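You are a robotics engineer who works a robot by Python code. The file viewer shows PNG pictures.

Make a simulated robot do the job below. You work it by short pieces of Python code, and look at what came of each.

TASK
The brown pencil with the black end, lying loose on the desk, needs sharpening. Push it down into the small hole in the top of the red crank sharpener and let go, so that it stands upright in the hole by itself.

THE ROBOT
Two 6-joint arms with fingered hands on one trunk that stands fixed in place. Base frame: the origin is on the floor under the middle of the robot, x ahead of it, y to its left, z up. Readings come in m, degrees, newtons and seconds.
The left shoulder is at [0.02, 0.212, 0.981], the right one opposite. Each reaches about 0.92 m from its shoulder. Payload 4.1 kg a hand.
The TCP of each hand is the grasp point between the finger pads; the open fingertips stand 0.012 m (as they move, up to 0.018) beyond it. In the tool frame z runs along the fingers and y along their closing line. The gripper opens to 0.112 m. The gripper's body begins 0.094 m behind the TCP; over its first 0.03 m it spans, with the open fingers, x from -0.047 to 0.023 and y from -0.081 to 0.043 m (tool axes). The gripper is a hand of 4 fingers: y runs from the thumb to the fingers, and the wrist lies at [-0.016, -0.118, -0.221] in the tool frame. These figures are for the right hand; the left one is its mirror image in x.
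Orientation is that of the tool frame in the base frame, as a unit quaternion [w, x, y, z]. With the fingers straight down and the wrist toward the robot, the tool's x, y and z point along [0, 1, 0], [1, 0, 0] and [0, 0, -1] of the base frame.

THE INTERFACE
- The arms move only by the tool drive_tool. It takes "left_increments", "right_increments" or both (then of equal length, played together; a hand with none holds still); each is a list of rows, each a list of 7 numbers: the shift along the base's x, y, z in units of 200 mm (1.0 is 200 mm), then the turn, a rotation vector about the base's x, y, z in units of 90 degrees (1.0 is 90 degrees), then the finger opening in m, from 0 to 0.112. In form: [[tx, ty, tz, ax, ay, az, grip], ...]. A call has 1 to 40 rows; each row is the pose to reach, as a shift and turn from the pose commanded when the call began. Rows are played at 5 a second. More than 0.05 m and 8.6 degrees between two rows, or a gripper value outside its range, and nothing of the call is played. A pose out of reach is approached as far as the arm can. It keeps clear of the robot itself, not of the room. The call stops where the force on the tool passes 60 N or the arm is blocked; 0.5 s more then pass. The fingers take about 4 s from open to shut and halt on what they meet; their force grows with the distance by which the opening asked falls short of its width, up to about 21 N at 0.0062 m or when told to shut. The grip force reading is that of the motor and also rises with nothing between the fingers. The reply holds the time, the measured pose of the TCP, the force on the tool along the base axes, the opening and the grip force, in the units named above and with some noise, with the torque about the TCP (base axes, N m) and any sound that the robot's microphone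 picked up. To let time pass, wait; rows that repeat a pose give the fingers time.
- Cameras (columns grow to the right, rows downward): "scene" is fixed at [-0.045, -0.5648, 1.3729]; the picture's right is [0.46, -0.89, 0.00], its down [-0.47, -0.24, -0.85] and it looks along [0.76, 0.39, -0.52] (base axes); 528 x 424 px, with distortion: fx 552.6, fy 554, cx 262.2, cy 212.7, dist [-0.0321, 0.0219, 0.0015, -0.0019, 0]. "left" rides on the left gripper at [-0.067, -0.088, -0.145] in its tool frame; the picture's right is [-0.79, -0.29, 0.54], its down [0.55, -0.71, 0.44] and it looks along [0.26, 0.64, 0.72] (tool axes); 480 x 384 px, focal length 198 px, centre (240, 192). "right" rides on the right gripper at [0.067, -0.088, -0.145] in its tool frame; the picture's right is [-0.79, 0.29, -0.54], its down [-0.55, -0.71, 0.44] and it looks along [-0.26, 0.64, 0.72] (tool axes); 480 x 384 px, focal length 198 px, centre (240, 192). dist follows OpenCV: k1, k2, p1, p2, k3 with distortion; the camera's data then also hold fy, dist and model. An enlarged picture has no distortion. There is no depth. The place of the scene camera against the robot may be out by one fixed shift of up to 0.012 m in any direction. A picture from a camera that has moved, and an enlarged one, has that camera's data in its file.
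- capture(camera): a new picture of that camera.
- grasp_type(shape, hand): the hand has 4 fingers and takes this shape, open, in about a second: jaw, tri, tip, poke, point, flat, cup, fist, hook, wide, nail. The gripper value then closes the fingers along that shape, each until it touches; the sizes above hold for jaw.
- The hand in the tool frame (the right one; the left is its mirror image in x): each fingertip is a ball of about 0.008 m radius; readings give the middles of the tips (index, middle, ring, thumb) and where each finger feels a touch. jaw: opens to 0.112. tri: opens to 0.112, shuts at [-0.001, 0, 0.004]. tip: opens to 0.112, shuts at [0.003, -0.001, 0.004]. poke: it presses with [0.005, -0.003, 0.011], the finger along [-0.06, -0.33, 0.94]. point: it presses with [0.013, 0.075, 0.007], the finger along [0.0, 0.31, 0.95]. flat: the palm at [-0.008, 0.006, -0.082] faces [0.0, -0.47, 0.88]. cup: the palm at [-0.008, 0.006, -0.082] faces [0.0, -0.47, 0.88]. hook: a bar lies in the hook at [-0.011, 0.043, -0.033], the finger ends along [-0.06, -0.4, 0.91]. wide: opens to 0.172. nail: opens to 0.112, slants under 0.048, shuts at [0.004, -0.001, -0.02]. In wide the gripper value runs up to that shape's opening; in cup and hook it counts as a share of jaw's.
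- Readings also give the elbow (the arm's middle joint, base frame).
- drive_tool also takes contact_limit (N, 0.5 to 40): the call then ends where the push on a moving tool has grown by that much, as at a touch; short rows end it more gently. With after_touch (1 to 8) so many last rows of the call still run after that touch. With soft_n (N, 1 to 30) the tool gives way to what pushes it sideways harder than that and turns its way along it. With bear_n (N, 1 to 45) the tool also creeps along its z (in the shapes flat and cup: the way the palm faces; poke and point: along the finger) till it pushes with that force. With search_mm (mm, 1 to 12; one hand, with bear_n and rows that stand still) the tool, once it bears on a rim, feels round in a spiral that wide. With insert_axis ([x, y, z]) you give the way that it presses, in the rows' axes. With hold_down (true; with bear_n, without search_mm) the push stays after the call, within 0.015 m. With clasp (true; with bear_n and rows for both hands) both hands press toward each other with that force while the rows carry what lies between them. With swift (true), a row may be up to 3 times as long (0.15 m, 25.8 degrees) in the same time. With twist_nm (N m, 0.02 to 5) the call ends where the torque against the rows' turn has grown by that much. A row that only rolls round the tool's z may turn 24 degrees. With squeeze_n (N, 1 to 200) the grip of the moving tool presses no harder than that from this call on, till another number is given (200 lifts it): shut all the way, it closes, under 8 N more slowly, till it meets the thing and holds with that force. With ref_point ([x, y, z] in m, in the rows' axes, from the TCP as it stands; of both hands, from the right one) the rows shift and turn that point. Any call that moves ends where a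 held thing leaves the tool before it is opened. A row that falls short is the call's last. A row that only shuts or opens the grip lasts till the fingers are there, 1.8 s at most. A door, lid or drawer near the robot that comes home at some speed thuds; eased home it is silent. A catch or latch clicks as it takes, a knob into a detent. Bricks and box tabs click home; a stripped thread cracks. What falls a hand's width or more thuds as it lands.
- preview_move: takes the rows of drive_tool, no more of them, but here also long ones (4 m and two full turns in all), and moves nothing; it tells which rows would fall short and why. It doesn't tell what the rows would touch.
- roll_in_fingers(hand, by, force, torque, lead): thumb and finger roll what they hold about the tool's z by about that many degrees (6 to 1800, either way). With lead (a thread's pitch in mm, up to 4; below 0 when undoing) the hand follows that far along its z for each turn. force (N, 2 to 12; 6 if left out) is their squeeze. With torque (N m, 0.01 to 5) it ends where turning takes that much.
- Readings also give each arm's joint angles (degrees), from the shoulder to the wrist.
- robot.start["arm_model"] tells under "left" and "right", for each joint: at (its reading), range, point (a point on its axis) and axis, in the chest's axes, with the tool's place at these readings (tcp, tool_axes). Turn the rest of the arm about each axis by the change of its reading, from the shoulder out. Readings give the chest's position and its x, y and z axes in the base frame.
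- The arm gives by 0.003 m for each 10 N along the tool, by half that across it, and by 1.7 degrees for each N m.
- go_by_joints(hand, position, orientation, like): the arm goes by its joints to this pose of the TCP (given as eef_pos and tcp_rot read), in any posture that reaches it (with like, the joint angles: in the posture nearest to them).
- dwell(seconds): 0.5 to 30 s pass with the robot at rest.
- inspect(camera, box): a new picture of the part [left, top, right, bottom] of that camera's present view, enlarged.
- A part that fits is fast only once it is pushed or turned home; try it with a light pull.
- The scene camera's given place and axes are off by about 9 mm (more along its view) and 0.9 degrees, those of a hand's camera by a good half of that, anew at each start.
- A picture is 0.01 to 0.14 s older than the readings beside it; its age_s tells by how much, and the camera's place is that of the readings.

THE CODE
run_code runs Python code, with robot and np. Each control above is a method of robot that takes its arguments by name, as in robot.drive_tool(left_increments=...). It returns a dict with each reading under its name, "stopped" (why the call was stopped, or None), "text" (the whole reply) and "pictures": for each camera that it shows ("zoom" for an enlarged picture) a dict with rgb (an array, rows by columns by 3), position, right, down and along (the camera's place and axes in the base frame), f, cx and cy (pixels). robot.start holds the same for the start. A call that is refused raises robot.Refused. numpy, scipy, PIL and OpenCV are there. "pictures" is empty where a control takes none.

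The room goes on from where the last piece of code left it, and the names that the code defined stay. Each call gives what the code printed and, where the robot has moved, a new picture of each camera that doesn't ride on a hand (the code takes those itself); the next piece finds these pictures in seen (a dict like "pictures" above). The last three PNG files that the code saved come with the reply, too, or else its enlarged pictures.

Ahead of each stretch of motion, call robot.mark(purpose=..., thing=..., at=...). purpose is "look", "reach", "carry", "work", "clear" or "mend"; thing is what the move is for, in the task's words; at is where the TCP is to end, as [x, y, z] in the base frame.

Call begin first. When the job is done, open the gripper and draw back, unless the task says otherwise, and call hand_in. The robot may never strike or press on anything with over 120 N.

Request:
begin()

```text
The code runs in /workdir/runs/start0.
time: 0.0
left_eef_pos: [0.4617, -0.0332, 1.0492]
left_tcp_rot: [0.0, 0.861, 0.509, 0.0]
left_ft_force: [0.0, -0.5, 0.2]
left_torque: [-0.02, 0.0, 0.03]
left_grip_width: 0.1116
left_finger_force: 0.0
left_shape: jaw
left_fingertips: [[-0.0119, 0.0631, 0.0032], [0.0111, 0.0639, 0.0043], [0.0338, 0.064, 0.0002], [-0.0004, -0.0636, 0.0021]]
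left_joint angles: [-43.2, 21.0, 0.0, 109.2, -42.1, 32.7, 41.3]
left_elbow: [0.1431, 0.2163, 1.3339]
right_eef_pos: [0.4397, -0.4995, 1.1103]
right_tcp_rot: [0.0, 0.86, 0.51, 0.0]
right_ft_force: [0.2, -1.0, -0.1]
right_torque: [0.0, -0.02, 0.04]
right_grip_width: 0.1117
right_finger_force: 0.1
right_shape: jaw
right_fingertips: [[0.0115, 0.063, 0.0042], [-0.0108, 0.0648, 0.0038], [-0.0343, 0.0645, 0.0003], [-0.0001, -0.064, 0.0031]]
right_joint angles: [10.9, -0.1, 0.0, 96.6, -37.0, 46.3, 28.7]
right_elbow: [0.0558, -0.3435, 1.3278]
chest position: [-0.0004, -0.0004, 0.9797]
chest axes: [[1.0, 0.0, 0.0], [0.0, 1.0, 0.0], [0.0, 0.0, 1.0]]
at 0 s; pictures: scene
```

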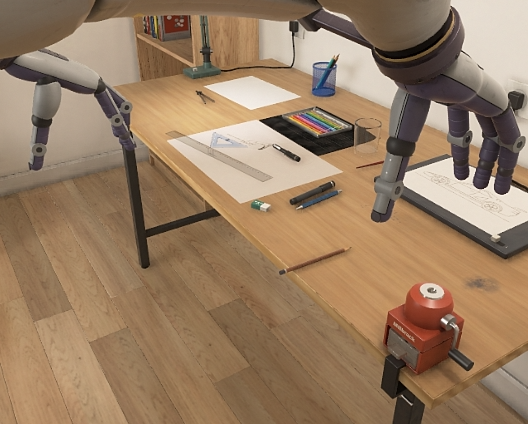

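```python
from PIL import Image
import json
print(robot.start.keys())
print(robot.start["arm_model"])
sc=robot.start["pictures"]["scene"]
print({k:v for k,v in sc.items() if k!='rgb'})
def save(p,name,scale=1):
    im=Image.fromarray(p['rgb'].astype(np.uint8))
    if scale!=1: im=im.resize((int(im.width*scale),int(im.height*scale)),Image.LANCZOS)
    im.save(name)
r=robot.capture(camera="right"); R0=r['pictures']['right']; print({k:v for k,v in R0.items() if k!='rgb'})
l=robot.capture(camera="left"); L0=l['pictures']['left']; print({k:v for k,v in L0.items() if k!='rgb'})
save(sc,'s0.png',2);save(R0,'r0.png',2);save(L0,'l0.png',2)
```

```text
dict_keys(['stopped', 'text', 'time', 'left_eef_pos', 'left_tcp_rot', 'left_ft_force', 'left_torque', 'left_grip_width', 'left_finger_force', 'left_shape', 'left_fingertips', 'left_joint angles', 'left_elbow', 'right_eef_pos', 'right_tcp_rot', 'right_ft_force', 'right_torque', 'right_grip_width', 'right_finger_force', 'right_shape', 'right_fingertips', 'right_joint angles', 'right_elbow', 'chest position', 'chest axes', 'pictures', 'arm_model'])
{'left': {'at': [-43.19, 21.04, 0.0, 109.22, -42.11, 32.68, 41.28], 'range': [[-129.0, 129.0], [-84.0, 118.0], [0.0, 0.0], [2.0, 147.0], [-164.0, 164.0], [-115.0, 115.0], [-172.0, 172.0]], 'point': [[0.02, 0.1566, -0.1514], [0.02, 0.2119, 0.0], [0.0492, 0.2219, 0.1073], [0.1422, 0.2189, 0.3534], [0.2093, 0.1493, 0.3465], [0.3671, 0.0386, 0.2896], [0.404, 0.0183, 0.2337]], 'axis': [[0.0, 0.3429, 0.9394], [0.6844, 0.6849, -0.25], [0.0, 0.0, 0.0], [0.6844, 0.6849, -0.25], [-0.5564, 0.7122, 0.428], [0.8237, 0.4049, 0.397], [-0.5274, 0.2898, 0.7987]], 'slides': [False, False, False, False, False, False, False], 'tcp': [0.4627, -0.0328, 0.0683], 'tool_axes': [[0.4815, 0.8764, -0.0001], [0.8764, -0.4815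, -0.0001], [-0.0001, 0.0, -1.0]]}, 'right': {'at': [10.94, -0.09, 0.0, 96.56, -36.97, 46.25, 28.68], 'range': [[-129.0, 129.0], [-84.0, 118.0], [0.0, 0.0], [2.0, 147.0], [-164.0, 164.0], [-115.0, 115.0], [-172.0, 172.0]], 'point': [[0.02, -0.1566, -0.1514], [0.02, -0.2119, 0.0], [0.0198, -0.2502, 0.1049], [0.0551, -0.3459, 0.3474], [0.1468, -0.3715, 0.3657], [0.3277, -0.4576, 0.3512], [0.3647, -0.4778, 0.2953]], 'axis': [[0.0, 0.3429, -0.9394], [0.1898, 0.9223, 0.3367], [0.0, 0.0, 0.0], [0.1898, 0.9223, 0.3367], [0.9756, -0.1385, -0.1705], [0.0852, 0.9539, -0.2879], [0.5283, -0.2882, -0.7987]], 'slides': [False, False, False, False, False, False, False], 'tcp': [0.4394, -0.4997, 0.1298], 'tool_axes': [[0.4801, 0.8772, 0.001], [0.8772, -0.4801, 0.0], [0.0005, 0.0009, -1.0]]}}
{'position': array([-0.045 , -0.5648,  1.3729]), 'right': array([ 0.4573, -0.8893,  0.    ]), 'down': array([-0.4658, -0.2395, -0.8519]), 'along': array([ 0.7576,  0.3895, -0.5237]), 'f': 552.6, 'cx': 262.2, 'cy': 212.7, 'fy': 554.0, 'dist': array([-0.0321,  0.0219,  0.0015, -0.0019,  0.    ]), 'model': 'radial', 'age_s': 0.065}
{'position': array([ 0.3935, -0.3979,  1.2565]), 'right': array([-0.1291, -0.8329,  0.5382]), 'down': array([-0.8881, -0.1443, -0.4364]), 'along': array([ 0.4412, -0.5343, -0.7211]), 'f': 197.9, 'cx': 240.0, 'cy': 192.0, 'age_s': 0.024}
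{'position': array([ 0.3533, -0.0487,  1.1928]), 'right': array([-0.6324, -0.5564, -0.539 ]), 'down': array([-0.3575,  0.8269, -0.4342]), 'along': array([ 0.6872, -0.0819, -0.7218]), 'f': 197.9, 'cx': 240.0, 'cy': 192.0, 'age_s': 0.038}
at 0 s; pictures: s0.png, r0.png, l0.png
```

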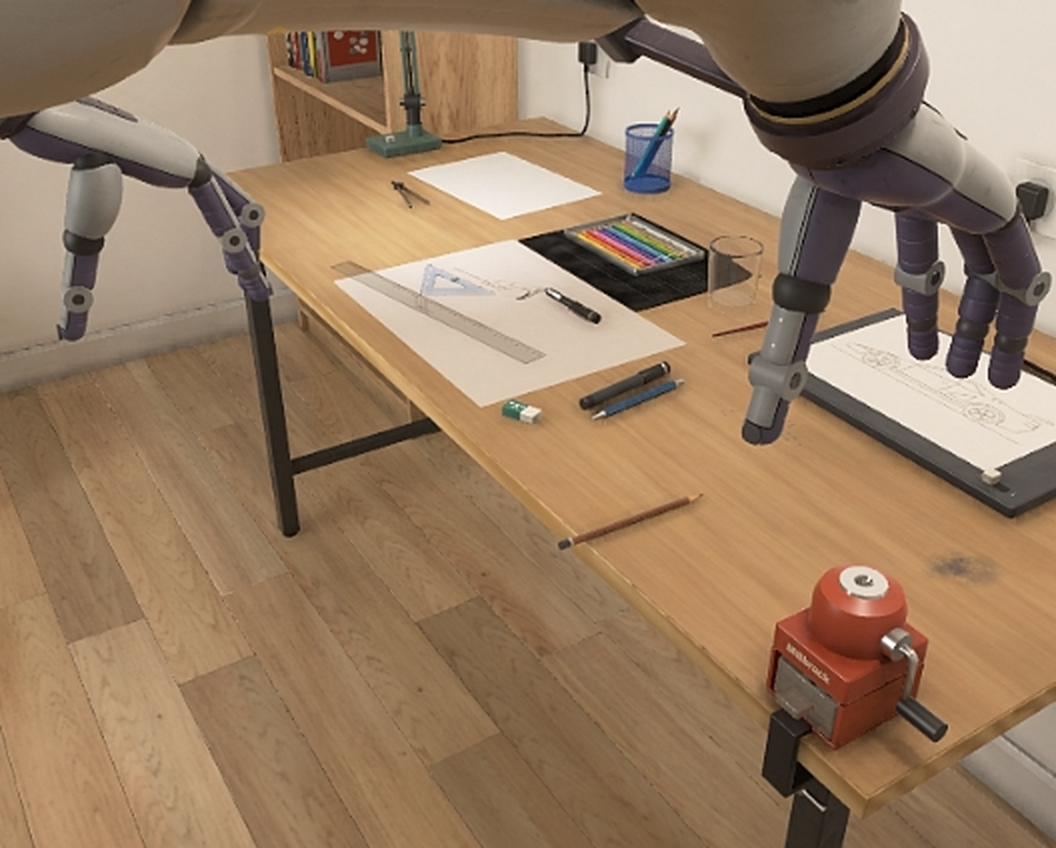

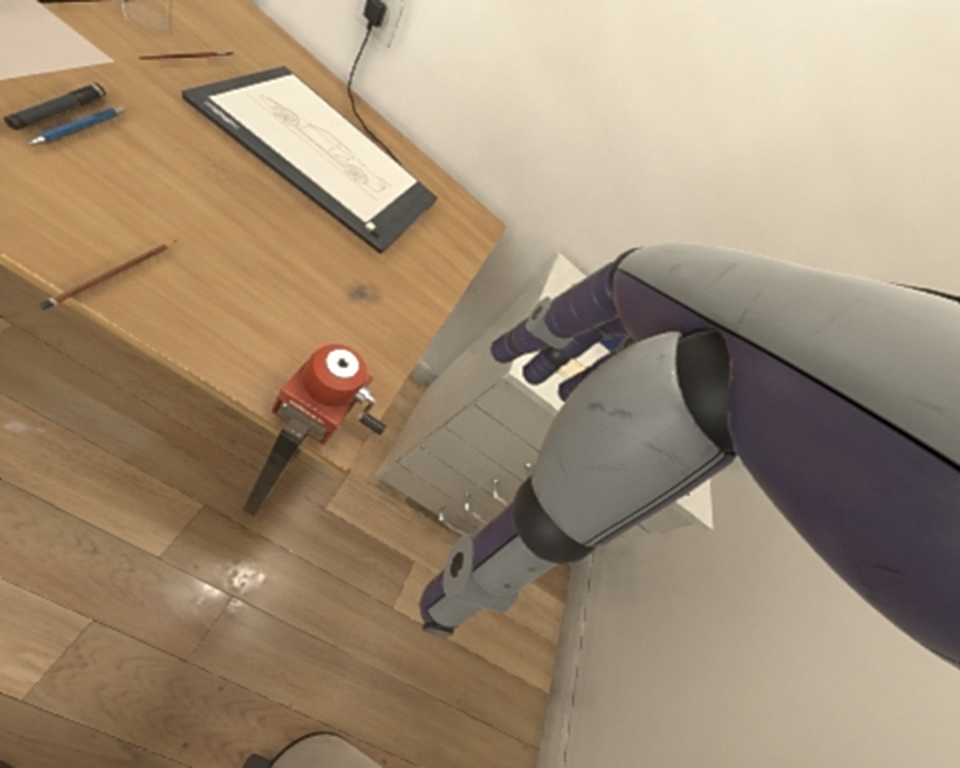

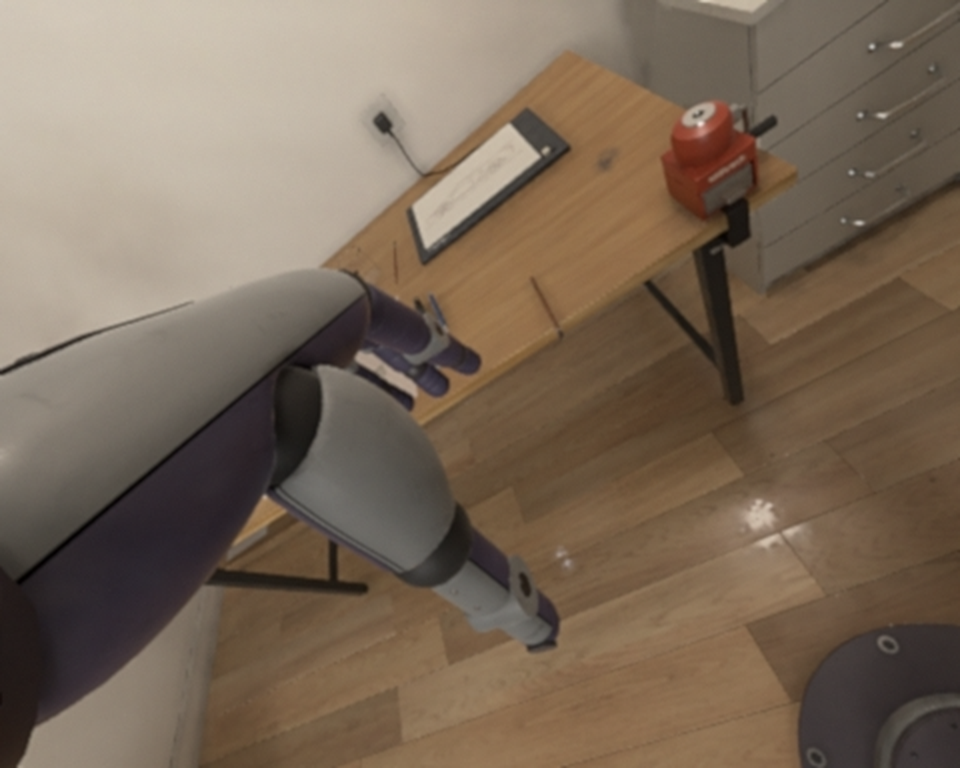

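```python
def zoom(cam,box):
    z=robot.inspect(camera=cam,box=box)['pictures']['zoom']
    return z
zs=zoom('scene',[266,220,366,300]); zr=zoom('right',[10,100,100,172]); zl=zoom('left',[235,122,315,186])
for z in (zs,zr,zl): print(z['rgb'].shape,{k:v for k,v in z.items() if k!='rgb'})
save(zs,'a.png');save(zr,'b.png');save(zl,'c.png')
```

```text
(425, 528, 3) {'position': array([-0.045 , -0.5648,  1.3729]), 'right': array([ 0.4573, -0.8893,  0.    ]), 'down': array([-0.4658, -0.2395, -0.8519]), 'along': array([ 0.7576,  0.3895, -0.5237]), 'f': 2911.0, 'cx': -20.2, 'cy': -36.3, 'age_s': 0.065}
(384, 480, 3) {'position': array([ 0.3935, -0.3979,  1.2565]), 'right': array([-0.1291, -0.8329,  0.5382]), 'down': array([-0.8881, -0.1443, -0.4364]), 'along': array([ 0.4412, -0.5343, -0.7211]), 'f': 1055.4, 'cx': 1226.7, 'cy': 490.7, 'age_s': 0.024}
(384, 480, 3) {'position': array([ 0.3533, -0.0487,  1.1928]), 'right': array([-0.6324, -0.5564, -0.539 ]), 'down': array([-0.3575,  0.8269, -0.4342]), 'along': array([ 0.6872, -0.0819, -0.7218]), 'f': 1187.3, 'cx': 30.0, 'cy': 420.0, 'age_s': 0.038}
at 0 s; pictures: a.png, b.png, c.png
```

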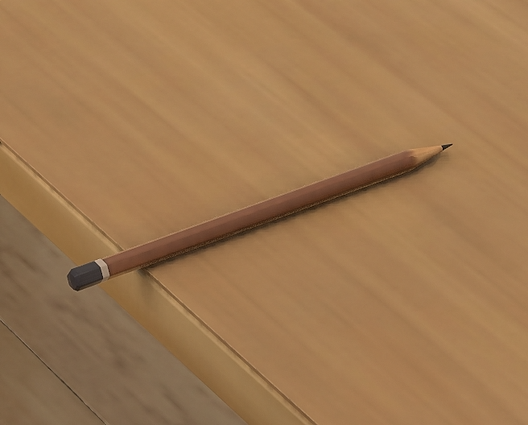

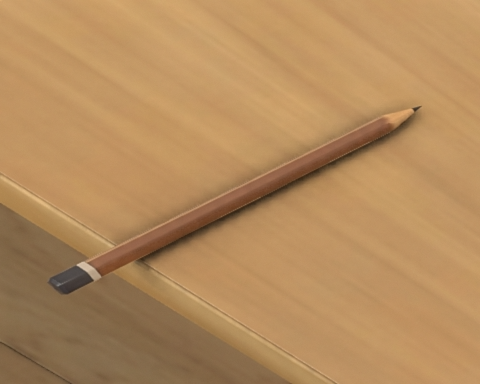

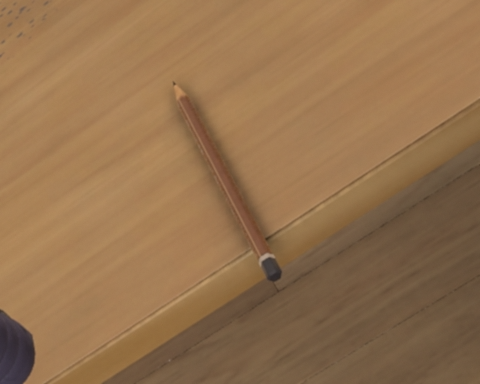

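```python
hs=zoom('scene',[365,275,485,385]); hr=zoom('right',[128,162,208,226]); hl=zoom('left',[320,45,400,125])
for z in (hs,hr,hl): print(z['rgb'].shape,{k:v for k,v in z.items() if k!='rgb'})
save(hs,'a.png');save(hr,'b.png');save(hl,'c.png')
```

```text
(425, 528, 3) {'position': array([-0.045 , -0.5648,  1.3729]), 'right': array([ 0.4573, -0.8893,  0.    ]), 'down': array([-0.4658, -0.2395, -0.8519]), 'along': array([ 0.7576,  0.3895, -0.5237]), 'f': 2119.9, 'cx': -364.9, 'cy': -238.7, 'age_s': 0.065}
(384, 480, 3) {'position': array([ 0.3935, -0.3979,  1.2565]), 'right': array([-0.1291, -0.8329,  0.5382]), 'down': array([-0.8881, -0.1443, -0.4364]), 'along': array([ 0.4412, -0.5343, -0.7211]), 'f': 1187.3, 'cx': 672.0, 'cy': 180.0, 'age_s': 0.024}
(384, 480, 3) {'position': array([ 0.3533, -0.0487,  1.1928]), 'right': array([-0.6324, -0.5564, -0.539 ]), 'down': array([-0.3575,  0.8269, -0.4342]), 'along': array([ 0.6872, -0.0819, -0.7218]), 'f': 949.8, 'cx': -336.0, 'cy': 705.6, 'age_s': 0.038}
at 0 s; pictures: a.png, b.png, c.png
```

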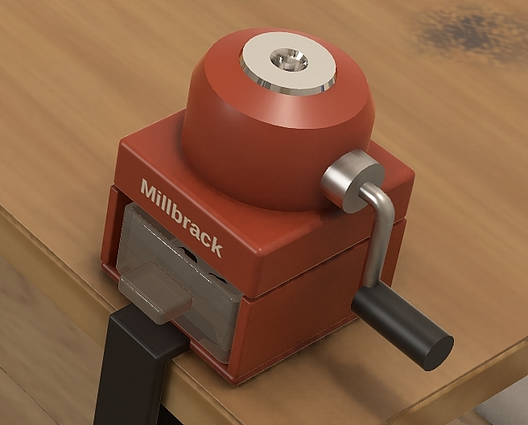

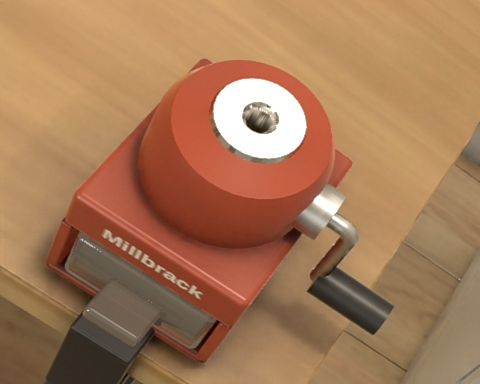

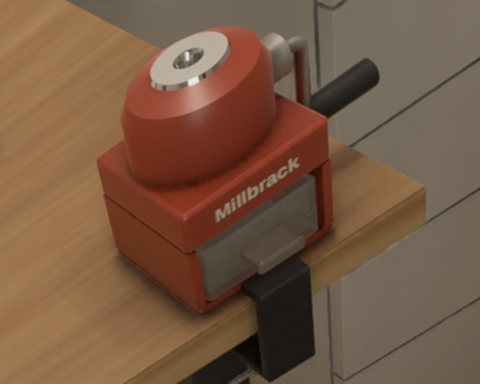

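```python
def ray(p,u,v):
    d=p['along']+p['right']*(u-p['cx'])/p['f']+p['down']*(v-p['cy'])/p.get('fy',p['f'])
    return np.array(p['position']),d/np.linalg.norm(d)
def tri(obs):
    A=np.zeros((3,3));b=np.zeros(3);rs=[ray(*o) for o in obs]
    for o,d in rs:
        M=np.eye(3)-np.outer(d,d);A+=M;b+=M@o
    x=np.linalg.solve(A,b)
    return x,[np.linalg.norm(np.cross(x-o,d)) for o,d in rs]
def proj(p,x):
    d=np.array(x)-p['position']; z=d@p['along']
    return np.array([p['cx']+p['f']*(d@p['right'])/z,p['cy']+p.get('fy',p['f'])*(d@p['down'])/z])
np.set_printoptions(precision=4,suppress=True,linewidth=150)
pts={'tip':[(zs,453,144.5),(zr,422,106),(zl,174,81.5)],
'end':[(zs,71,281),(zr,53,286),(zl,275,278)],
'band':[(zs,103,269),(zr,90,271),(zl,267,258)],
'hole':[(hs,289,60),(hr,260.5,117.5),(hl,188.5,58.5)],
}
for k,o in pts.items():
    print(k,tri(o))
    for i,j in((0,1),(0,2),(1,2)): print('   ',i,j,tri([o[i],o[j]]))
```

```text
tip (array([ 0.8475, -0.3137,  0.7361]), [np.float64(0.005138263657374705), np.float64(0.006613989780127693), np.float64(0.002806126195983089)])
    0 1 (array([ 0.8641, -0.3094,  0.7228]), [np.float64(0.005117137764084388), np.float64(0.005117137764084369)])
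    0 2 (array([ 0.8396, -0.3117,  0.7388]), [np.float64(0.0008977666386631098), np.float64(0.0008977666386631641)])
    1 2 (array([ 0.853 , -0.3165,  0.733 ]), [np.float64(0.0040673106943927145), np.float64(0.004067310694392734)])
end (array([ 0.7065, -0.2201,  0.7353]), [np.float64(0.0051577415081677964), np.float64(0.005757882805070424), np.float64(0.002608969794628788)])
    0 1 (array([ 0.7236, -0.2109,  0.7164]), [np.float64(0.0034235549362801273), np.float64(0.0034235549362801737)])
    0 2 (array([ 0.6996, -0.2195,  0.7386]), [np.float64(0.0018827266991221854), np.float64(0.0018827266991223433)])
    1 2 (array([ 0.7089, -0.222 ,  0.7353]), [np.float64(0.003581961886635893), np.float64(0.003581961886635897)])
band (array([ 0.7161, -0.2282,  0.7367]), [np.float64(0.005132180225838424), np.float64(0.005452175011122037), np.float64(0.00228767818565374)])
    0 1 (array([ 0.7321, -0.22  ,  0.7194]), [np.float64(0.00363312397951505), np.float64(0.003633123979515079)])
    0 2 (array([ 0.7094, -0.2274,  0.7401]), [np.float64(0.0019099353938077462), np.float64(0.0019099353938078262)])
    1 2 (array([ 0.7188, -0.2301,  0.7362]), [np.float64(0.003197009527648765), np.float64(0.003197009527648958)])
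hole (array([ 0.6325, -0.5023,  0.8508]), [np.float64(0.0038339282053209884), np.float64(0.006055450029281264), np.float64(0.003431627555748981)])
    0 1 (array([ 0.6333, -0.5023,  0.8526]), [np.float64(0.004755539722809133), np.float64(0.004755539722809138)])
    0 2 (array([ 0.6284, -0.4988,  0.8516]), [np.float64(0.0007421140252702982), np.float64(0.0007421140252701752)])
    1 2 (array([ 0.6376, -0.5089,  0.8444]), [np.float64(0.0034855424388871748), np.float64(0.0034855424388871422)])
at 0 s; pictures: none, as the robot has not moved
```

```python
fs_r=zoom('scene',[360,110,528,240]); fs_l=zoom('scene',[10,70,150,180]); fr0=zoom('right',[190,140,330,330])
save(fs_r,'a.png',2);save(fs_l,'b.png',2);save(fr0,'c.png',2)
def mosaic(cam,x0,y0,x1,y1,w,h):
    out=[]
    for y in range(y0,y1,h):
        for x in range(x0,x1,w):
            out.append(zoom(cam,[x,y,x+w,y+h]))
    return out
import time
t=time.time()
MR0=mosaic('right',0,0,270,288,90,72)
print(time.time()-t,len(MR0))
```

```text
3.9408321380615234 12
at 0 s; pictures: a.png, b.png, c.png
```

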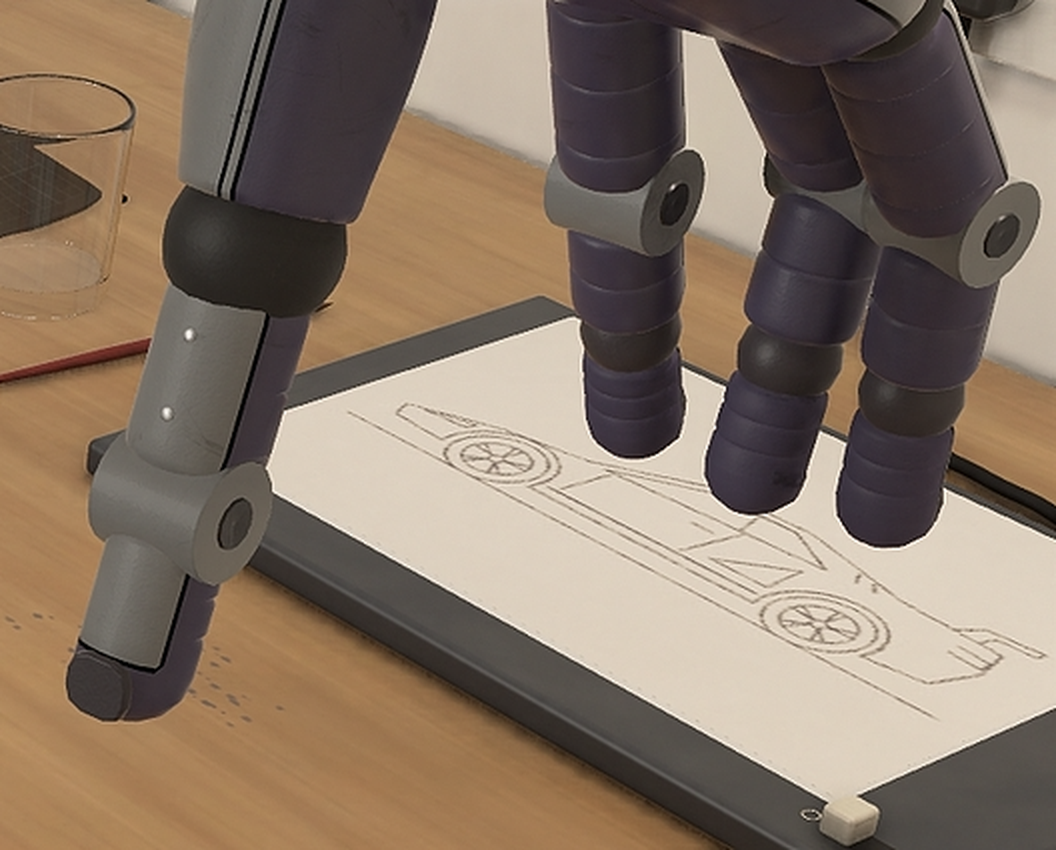

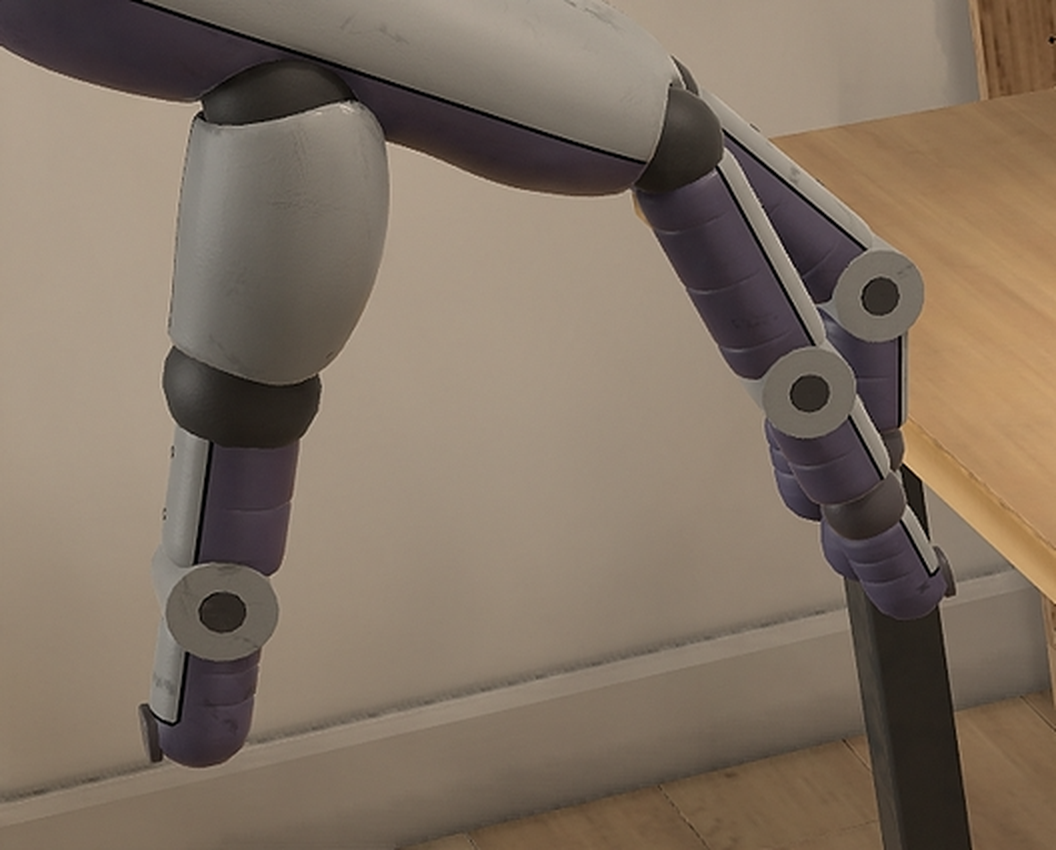

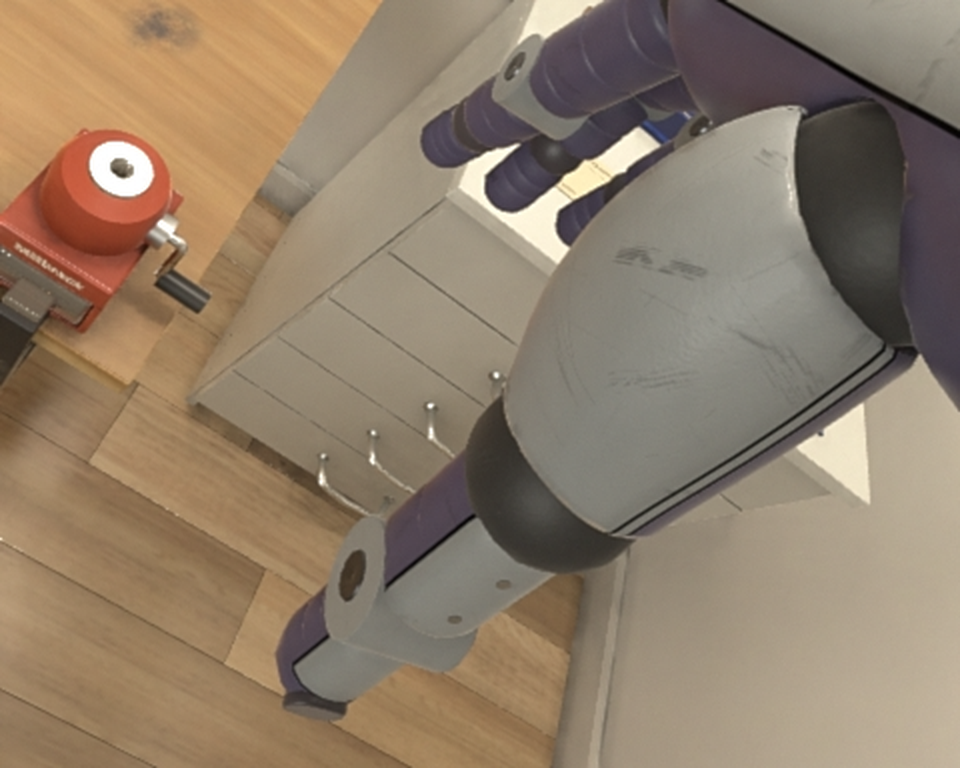

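```python
from scipy.spatial.transform import Rotation as Rot, Slerp
from scipy.optimize import least_squares
am=robot.start['arm_model']['right']; chest=np.array([0,0,0.98])
def fk(q):
    T=np.eye(4); P=[]
    for i in range(7):
        p=np.array(am['point'][i]); a=np.array(am['axis'][i])
        P.append((T@np.r_[p,1])[:3]+chest)
        if np.linalg.norm(a)<0.5: continue
        Rm=Rot.from_rotvec(a/np.linalg.norm(a)*np.radians(q[i]-am['at'][i])).as_matrix()
        M=np.eye(4);M[:3,:3]=Rm;M[:3,3]=p-Rm@p
        T=T@M
    return (T@np.r_[am['tcp'],1])[:3]+chest, T[:3,:3]@np.array(am['tool_axes']).T, np.array(P)
idx=[0,1,3,4,5,6]
def ik(p,Rm,q0):
    def f(x):
        q=np.zeros(7);q[idx]=x
        pp,RR,_=fk(q)
        return np.r_[(pp-p)*1000,np.degrees(Rot.from_matrix(RR@Rm.T).as_rotvec())*5]
    lo=np.array(am['range'])[idx,0];hi=np.array(am['range'])[idx,1]
    s=least_squares(f,np.clip(np.array(q0)[idx],lo+.01,hi-.01),bounds=(lo,hi))
    q=np.zeros(7);q[idx]=s.x
    return q,np.linalg.norm(s.fun)
def q2R(q): return Rot.from_quat([q[1],q[2],q[3],q[0]]).as_matrix()
S=robot.start
p0=np.array(S['right_eef_pos']);Rs0=q2R(S['right_tcp_rot']);q0=np.array(S['right_joint angles'])
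E=np.array([0.7065,-0.2201,0.735]);Tp=np.array([0.8475,-0.3137,0.735]);d=(Tp-E)/np.linalg.norm(Tp-E)
def Rgr(d):
    x=-d;z=np.array([0,0,-1.]);return np.c_[x,np.cross(z,x),z]
def Rins(a):
    a=np.radians(a);x=np.array([0,0,1.]);z=np.array([np.cos(a),np.sin(a),0]);return np.c_[x,np.cross(z,x),z]
def track(pa,Ra,pb,Rb,q,n=10,show=True):
    sl=Slerp([0,1],Rot.from_matrix([Ra,Rb]))
    for s in np.linspace(0,1,n+1)[1:]:
        q,e=ik(pa+(pb-pa)*s,sl(s).as_matrix(),q)
        if show: print(round(s,2),q.round(0),round(e,2),'elbow',fk(q)[2][3].round(2),'wrist',fk(q)[2][5].round(2))
    return q
G=E+d*0.06
qg=track(p0,Rs0,G+[0,0,-0.01],Rgr(d),q0)
for a in (0,30,60):
    print('a',a)
    track(G+[0,0,0.15],Rgr(d),np.array([0.633,-0.503,0.99]),Rins(a),qg)
```

```text
0.1 [ 11.   4.   0.  99. -34.  39.  23.] 0.0 elbow [ 0.08 -0.35  1.32] wrist [ 0.35 -0.45  1.29]
0.2 [ 11.   9.   0. 100. -31.  33.  15.] 0.0 elbow [ 0.11 -0.35  1.31] wrist [ 0.38 -0.44  1.25]
0.3 [ 10.  15.   0.  98. -24.  28.   4.] 0.0 elbow [ 0.15 -0.35  1.3 ] wrist [ 0.42 -0.44  1.22]
0.4 [ 10.  22.   0.  94. -15.  26. -11.] 0.0 elbow [ 0.19 -0.35  1.28] wrist [ 0.45 -0.43  1.18]
0.5 [ 10.  29.   0.  87.  -5.  27. -26.] 0.0 elbow [ 0.23 -0.35  1.26] wrist [ 0.49 -0.42  1.14]
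0.6 [  9.  38.   0.  78.   4.  31. -40.] 0.0 elbow [ 0.27 -0.34  1.22] wrist [ 0.53 -0.41  1.1 ]
0.7 [  9.  47.   0.  66.   9.  37. -52.] 0.0 elbow [ 0.31 -0.33  1.18] wrist [ 0.57 -0.4   1.06]
0.8 [  9.  58.   0.  50.  12.  46. -60.] 0.0 elbow [ 0.35 -0.32  1.12] wrist [ 0.61 -0.39  1.02]
0.9 [  8.  79.   0.  10.  12.  68. -63.] 0.18 elbow [ 0.39 -0.27  0.99] wrist [ 0.66 -0.38  0.98]
1.0 [  7.  83.   0.  10.  14.  65. -71.] 32.83 elbow [ 0.39 -0.26  0.97] wrist [ 0.66 -0.35  0.95]
a 0
0.1 [  8.  70.   0.   8.  22.  74. -58.] 14.83 elbow [ 0.38 -0.29  1.05] wrist [ 0.64 -0.41  1.09]
0.2 [ 14.  59.   0.  31.  35.  59. -62.] 0.0 elbow [ 0.35 -0.34  1.11] wrist [ 0.61 -0.45  1.07]
0.3 [ 19.  50.   0.  49.  53.  48. -71.] 0.0 elbow [ 0.31 -0.38  1.14] wrist [ 0.56 -0.48  1.04]
0.4 [ 25.  46.   0.  62.  75.  43. -83.] 0.0 elbow [ 0.28 -0.41  1.16] wrist [ 0.51 -0.49  1.02]
0.5 [ 30.  43.   0.  73.  98.  44. -97.] 0.0 elbow [ 0.26 -0.43  1.17] wrist [ 0.47 -0.49  0.99]
0.6 [  34.   41.    0.   84.  119.   49. -108.] 0.0 elbow [ 0.24 -0.44  1.17] wrist [ 0.44 -0.48  0.97]
0.7 [  36.   40.    0.   94.  137.   56. -114.] 0.0 elbow [ 0.23 -0.45  1.17] wrist [ 0.42 -0.46  0.96]
0.8 [  36.   39.    0.  103.  153.   64. -116.] 0.0 elbow [ 0.23 -0.45  1.18] wrist [ 0.41 -0.43  0.95]
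0.9 [  36.   38.    0.  109.  164.   69. -111.] 12.71 elbow [ 0.23 -0.45  1.18] wrist [ 0.4  -0.42  0.96]
1.0 [ 40.  35.   0. 110. 164.  67. -99.] 55.94 elbow [ 0.21 -0.46  1.19] wrist [ 0.38 -0.44  0.96]
a 30
0.1 [  8.  70.   0.   8.  21.  76. -58.] 26.3 elbow [ 0.38 -0.29  1.05] wrist [ 0.64 -0.4   1.09]
0.2 [ 13.  69.   0.   6.  30.  76. -53.] 10.98 elbow [ 0.37 -0.32  1.04] wrist [ 0.62 -0.45  1.08]
0.3 [ 18.  62.   0.  22.  41.  68. -54.] 0.0 elbow [ 0.35 -0.36  1.08] wrist [ 0.6  -0.5   1.06]
0.4 [ 23.  54.   0.  39.  53.  60. -58.] 0.0 elbow [ 0.32 -0.4   1.11] wrist [ 0.56 -0.52  1.04]
0.5 [ 28.  50.   0.  50.  67.  55. -62.] 0.0 elbow [ 0.29 -0.42  1.13] wrist [ 0.52 -0.54  1.02]
0.6 [ 33.  46.   0.  59.  80.  53. -66.] 0.0 elbow [ 0.27 -0.44  1.14] wrist [ 0.48 -0.55  1.  ]
0.7 [ 37.  43.   0.  68.  94.  52. -69.] 0.0 elbow [ 0.25 -0.45  1.15] wrist [ 0.45 -0.55  0.98]
0.8 [ 40.  41.   0.  77. 107.  52. -72.] 0.0 elbow [ 0.23 -0.46  1.16] wrist [ 0.42 -0.54  0.97]
0.9 [ 42.  38.   0.  86. 120.  53. -74.] 0.0 elbow [ 0.21 -0.47  1.17] wrist [ 0.4  -0.53  0.97]
1.0 [ 43.  36.   0.  93. 132.  53. -75.] 0.0 elbow [ 0.2  -0.47  1.19] wrist [ 0.38 -0.51  0.97]
a 60
0.1 [  7.  69.   0.   9.  20.  77. -58.] 36.82 elbow [ 0.38 -0.29  1.05] wrist [ 0.64 -0.4   1.09]
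0.2 [ 12.  69.   0.   7.  28.  80. -53.] 32.37 elbow [ 0.37 -0.32  1.05] wrist [ 0.62 -0.45  1.08]
0.3 [ 17.  69.   0.   5.  36.  81. -47.] 26.7 elbow [ 0.36 -0.35  1.04] wrist [ 0.61 -0.49  1.07]
0.4 [ 22.  69.   0.   4.  44.  82. -40.] 19.6 elbow [ 0.35 -0.37  1.03] wrist [ 0.59 -0.53  1.05]
0.5 [ 27.  69.   0.   3.  51.  83. -34.] 10.95 elbow [ 0.34 -0.4   1.02] wrist [ 0.57 -0.57  1.04]
0.6 [ 31.  69.   0.   2.  57.  83. -27.] 0.67 elbow [ 0.33 -0.42  1.01] wrist [ 0.55 -0.6   1.02]
0.7 [ 35.  59.   0.  26.  65.  75. -32.] 0.0 elbow [ 0.3  -0.45  1.06] wrist [ 0.51 -0.62  1.  ]
0.8 [ 39.  55.   0.  38.  73.  71. -32.] 0.0 elbow [ 0.27 -0.47  1.09] wrist [ 0.48 -0.63  0.99]
0.9 [ 42.  51.   0.  47.  80.  68. -31.] 0.0 elbow [ 0.25 -0.48  1.1 ] wrist [ 0.45 -0.64  0.98]
1.0 [ 45.  47.   0.  56.  87.  65. -29.] 0.0 elbow [ 0.23 -0.49  1.12] wrist [ 0.42 -0.64  0.97]
at 0 s; pictures: none, as the robot has not moved
```

```python
import cv2
def Rlean(d,th):
    R_=Rgr(d); return R_@Rot.from_rotvec([0,-np.radians(th),0]).as_matrix()
print(Rlean(d,15))
for s in (0.015,0.045,0.055,0.07):
    for th in (0,8,12,16,20,30):
        q,e=ik(E+d*s+[0,0,-0.012],Rlean(d,th),[9,58,0,50,12,46,-60])
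        print(s,th,q.round(0),round(e,1))
MS0=mosaic('scene',132,70,528,424,110,88)
ML0=mosaic('left',160,20,420,230,90,72)
def ortho(tiles,z,x0=0.55,x1=1.45,y0=-0.7,y1=0.5,res=0.001):
    xs=np.arange(x1,x0,-res);ys=np.arange(y1,y0,-res)
    X,Y=np.meshgrid(xs,ys,indexing='ij');P=np.stack([X,Y,np.full_like(X,z)],-1)
    out=np.zeros(X.shape+(3,),np.uint8);which=-np.ones(X.shape,int)
    for i,t in enumerate(tiles):
        D=P-t['position'];zz=D@t['along']
        u=(t['cx']+t['f']*(D@t['right'])/zz).astype(np.float32);v=(t['cy']+t['f']*(D@t['down'])/zz).astype(np.float32)
        h,w=t['rgb'].shape[:2];m=(zz>0)&(u>=0)&(u<=w)&(v>=0)&(v<=h)
        im=cv2.remap(t['rgb'].astype(np.uint8),u-0.5,v-0.5,cv2.INTER_LINEAR,borderMode=cv2.BORDER_REPLICATE)
        out[m]=im[m];which[m]=i
    return out,which
for n,M in (('a',MS0),('b',MR0),('c',ML0)):
    Image.fromarray(ortho(M,0.732)[0]).save(n+'.png')
```

```text
[[-0.8048  0.5531  0.2156]
 [ 0.5342  0.8331 -0.1431]
 [-0.2588  0.     -0.9659]]
0.015 0 [  6.  84.   0.  10.  14.  68. -69.] 1.3
0.015 8 [  5.  70.   0.  43.  15.  43. -77.] 0.0
0.015 12 [  4.  67.   0.  51.  15.  35. -80.] 0.0
0.015 16 [  4.  65.   0.  57.  16.  28. -83.] 0.0
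0.015 20 [  3.  63.   0.  63.  16.  21. -86.] 0.0
0.015 30 [   2.   61.    0.   72.   26.    7. -102.] 0.0
0.045 0 [  7.  83.   0.  10.  14.  66. -70.] 22.3
0.045 8 [  6.  84.   0.  10.  12.  62. -73.] 0.5
0.045 12 [  5.  74.   0.  34.  13.  46. -78.] 0.0
0.045 16 [  5.  70.   0.  44.  13.  36. -81.] 0.0
0.045 20 [  4.  68.   0.  51.  14.  28. -84.] 0.0
0.045 30 [  3.  64.   0.  64.  19.  12. -95.] 0.0
0.055 0 [  7.  83.   0.  10.  14.  65. -70.] 29.4
0.055 8 [  6.  84.   0.  10.  12.  61. -73.] 7.5
0.055 12 [  6.  78.   0.  24.  12.  51. -77.] 0.0
0.055 16 [  5.  73.   0.  38.  13.  40. -80.] 0.0
0.055 20 [  5.  69.   0.  46.  13.  31. -83.] 0.0
0.055 30 [  4.  65.   0.  60.  17.  13. -94.] 0.0
0.07 0 [  7.  83.   0.  10.  14.  64. -71.] 40.0
0.07 8 [  7.  84.   0.  10.  12.  60. -74.] 18.2
0.07 12 [  6.  84.   0.  10.  11.  58. -75.] 7.3
0.07 16 [  6.  78.   0.  24.  11.  48. -79.] 0.0
0.07 20 [  5.  73.   0.  38.  12.  36. -82.] 0.0
0.07 30 [  4.  67.   0.  55.  15.  17. -92.] 0.0
Traceback (most recent call last):
  File "code7", line 10, in <module>
    MS0=mosaic('scene',132,70,528,424,110,88)
  File "code5", line 8, in mosaic
    out.append(zoom(cam,[x,y,x+w,y+h]))
               ~~~~^^^^^^^^^^^^^^^^^^^
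  File "code2", line 3, in zoom
    z=robot.inspect(camera=cam,box=box)['pictures']['zoom']
      ~~~~~~~~~~~~~^^^^^^^^^^^^^^^^^^^^
Refused: 572 is not a number from 0 to 528
at 0 s; pictures: 025_zoom.png, 026_zoom.png, 027_zoom.png
```

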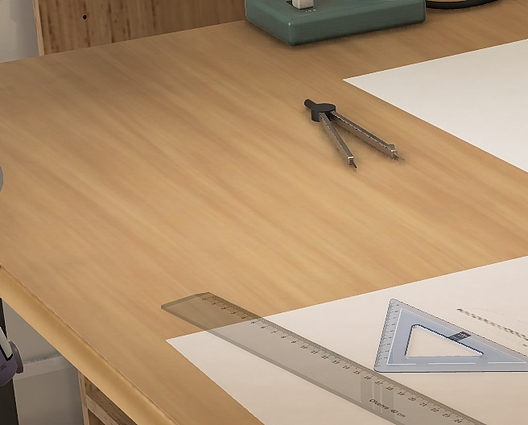

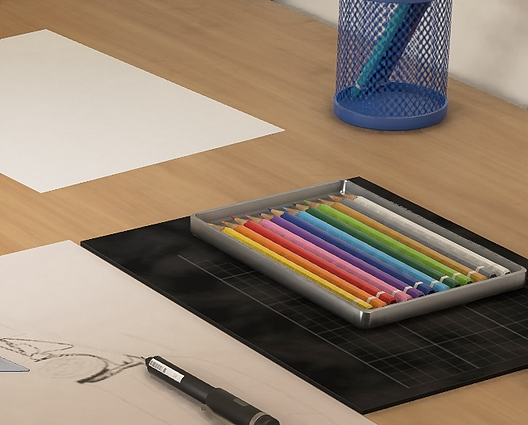

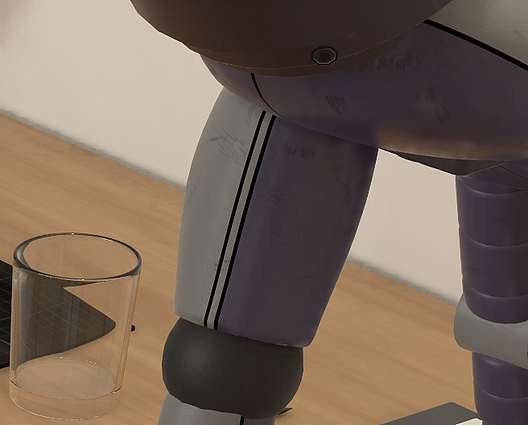

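```python
MS0=mosaic('scene',88,72,528,424,110,88)
ML0=mosaic('left',160,20,420,230,90,72)
def ortho(tiles,z,x0=0.55,x1=1.45,y0=-0.75,y1=0.35,res=0.001):
    xs=np.arange(x1,x0,-res);ys=np.arange(y1,y0,-res)
    X,Y=np.meshgrid(xs,ys,indexing='ij');P=np.stack([X,Y,np.full_like(X,z)],-1)
    out=np.zeros(X.shape+(3,),np.uint8);which=-np.ones(X.shape,int)
    for i,t in enumerate(tiles):
        D=P-t['position'];zz=D@t['along']
        u=(t['cx']+t['f']*(D@t['right'])/zz).astype(np.float32);v=(t['cy']+t['f']*(D@t['down'])/zz).astype(np.float32)
        h,w=t['rgb'].shape[:2];m=(zz>0)&(u>=0)&(u<=w)&(v>=0)&(v<=h)
        im=cv2.remap(t['rgb'].astype(np.uint8),u-0.5,v-0.5,cv2.INTER_LINEAR,borderMode=cv2.BORDER_REPLICATE)
        out[m]=im[m];which[m]=i
    return out,which
for n,M in (('a',MS0),('b',MR0),('c',ML0)):
    Image.fromarray(ortho(M,0.732)[0]).save(n+'.png')
```

```text
at 0 s; pictures: a.png, b.png, c.png
```

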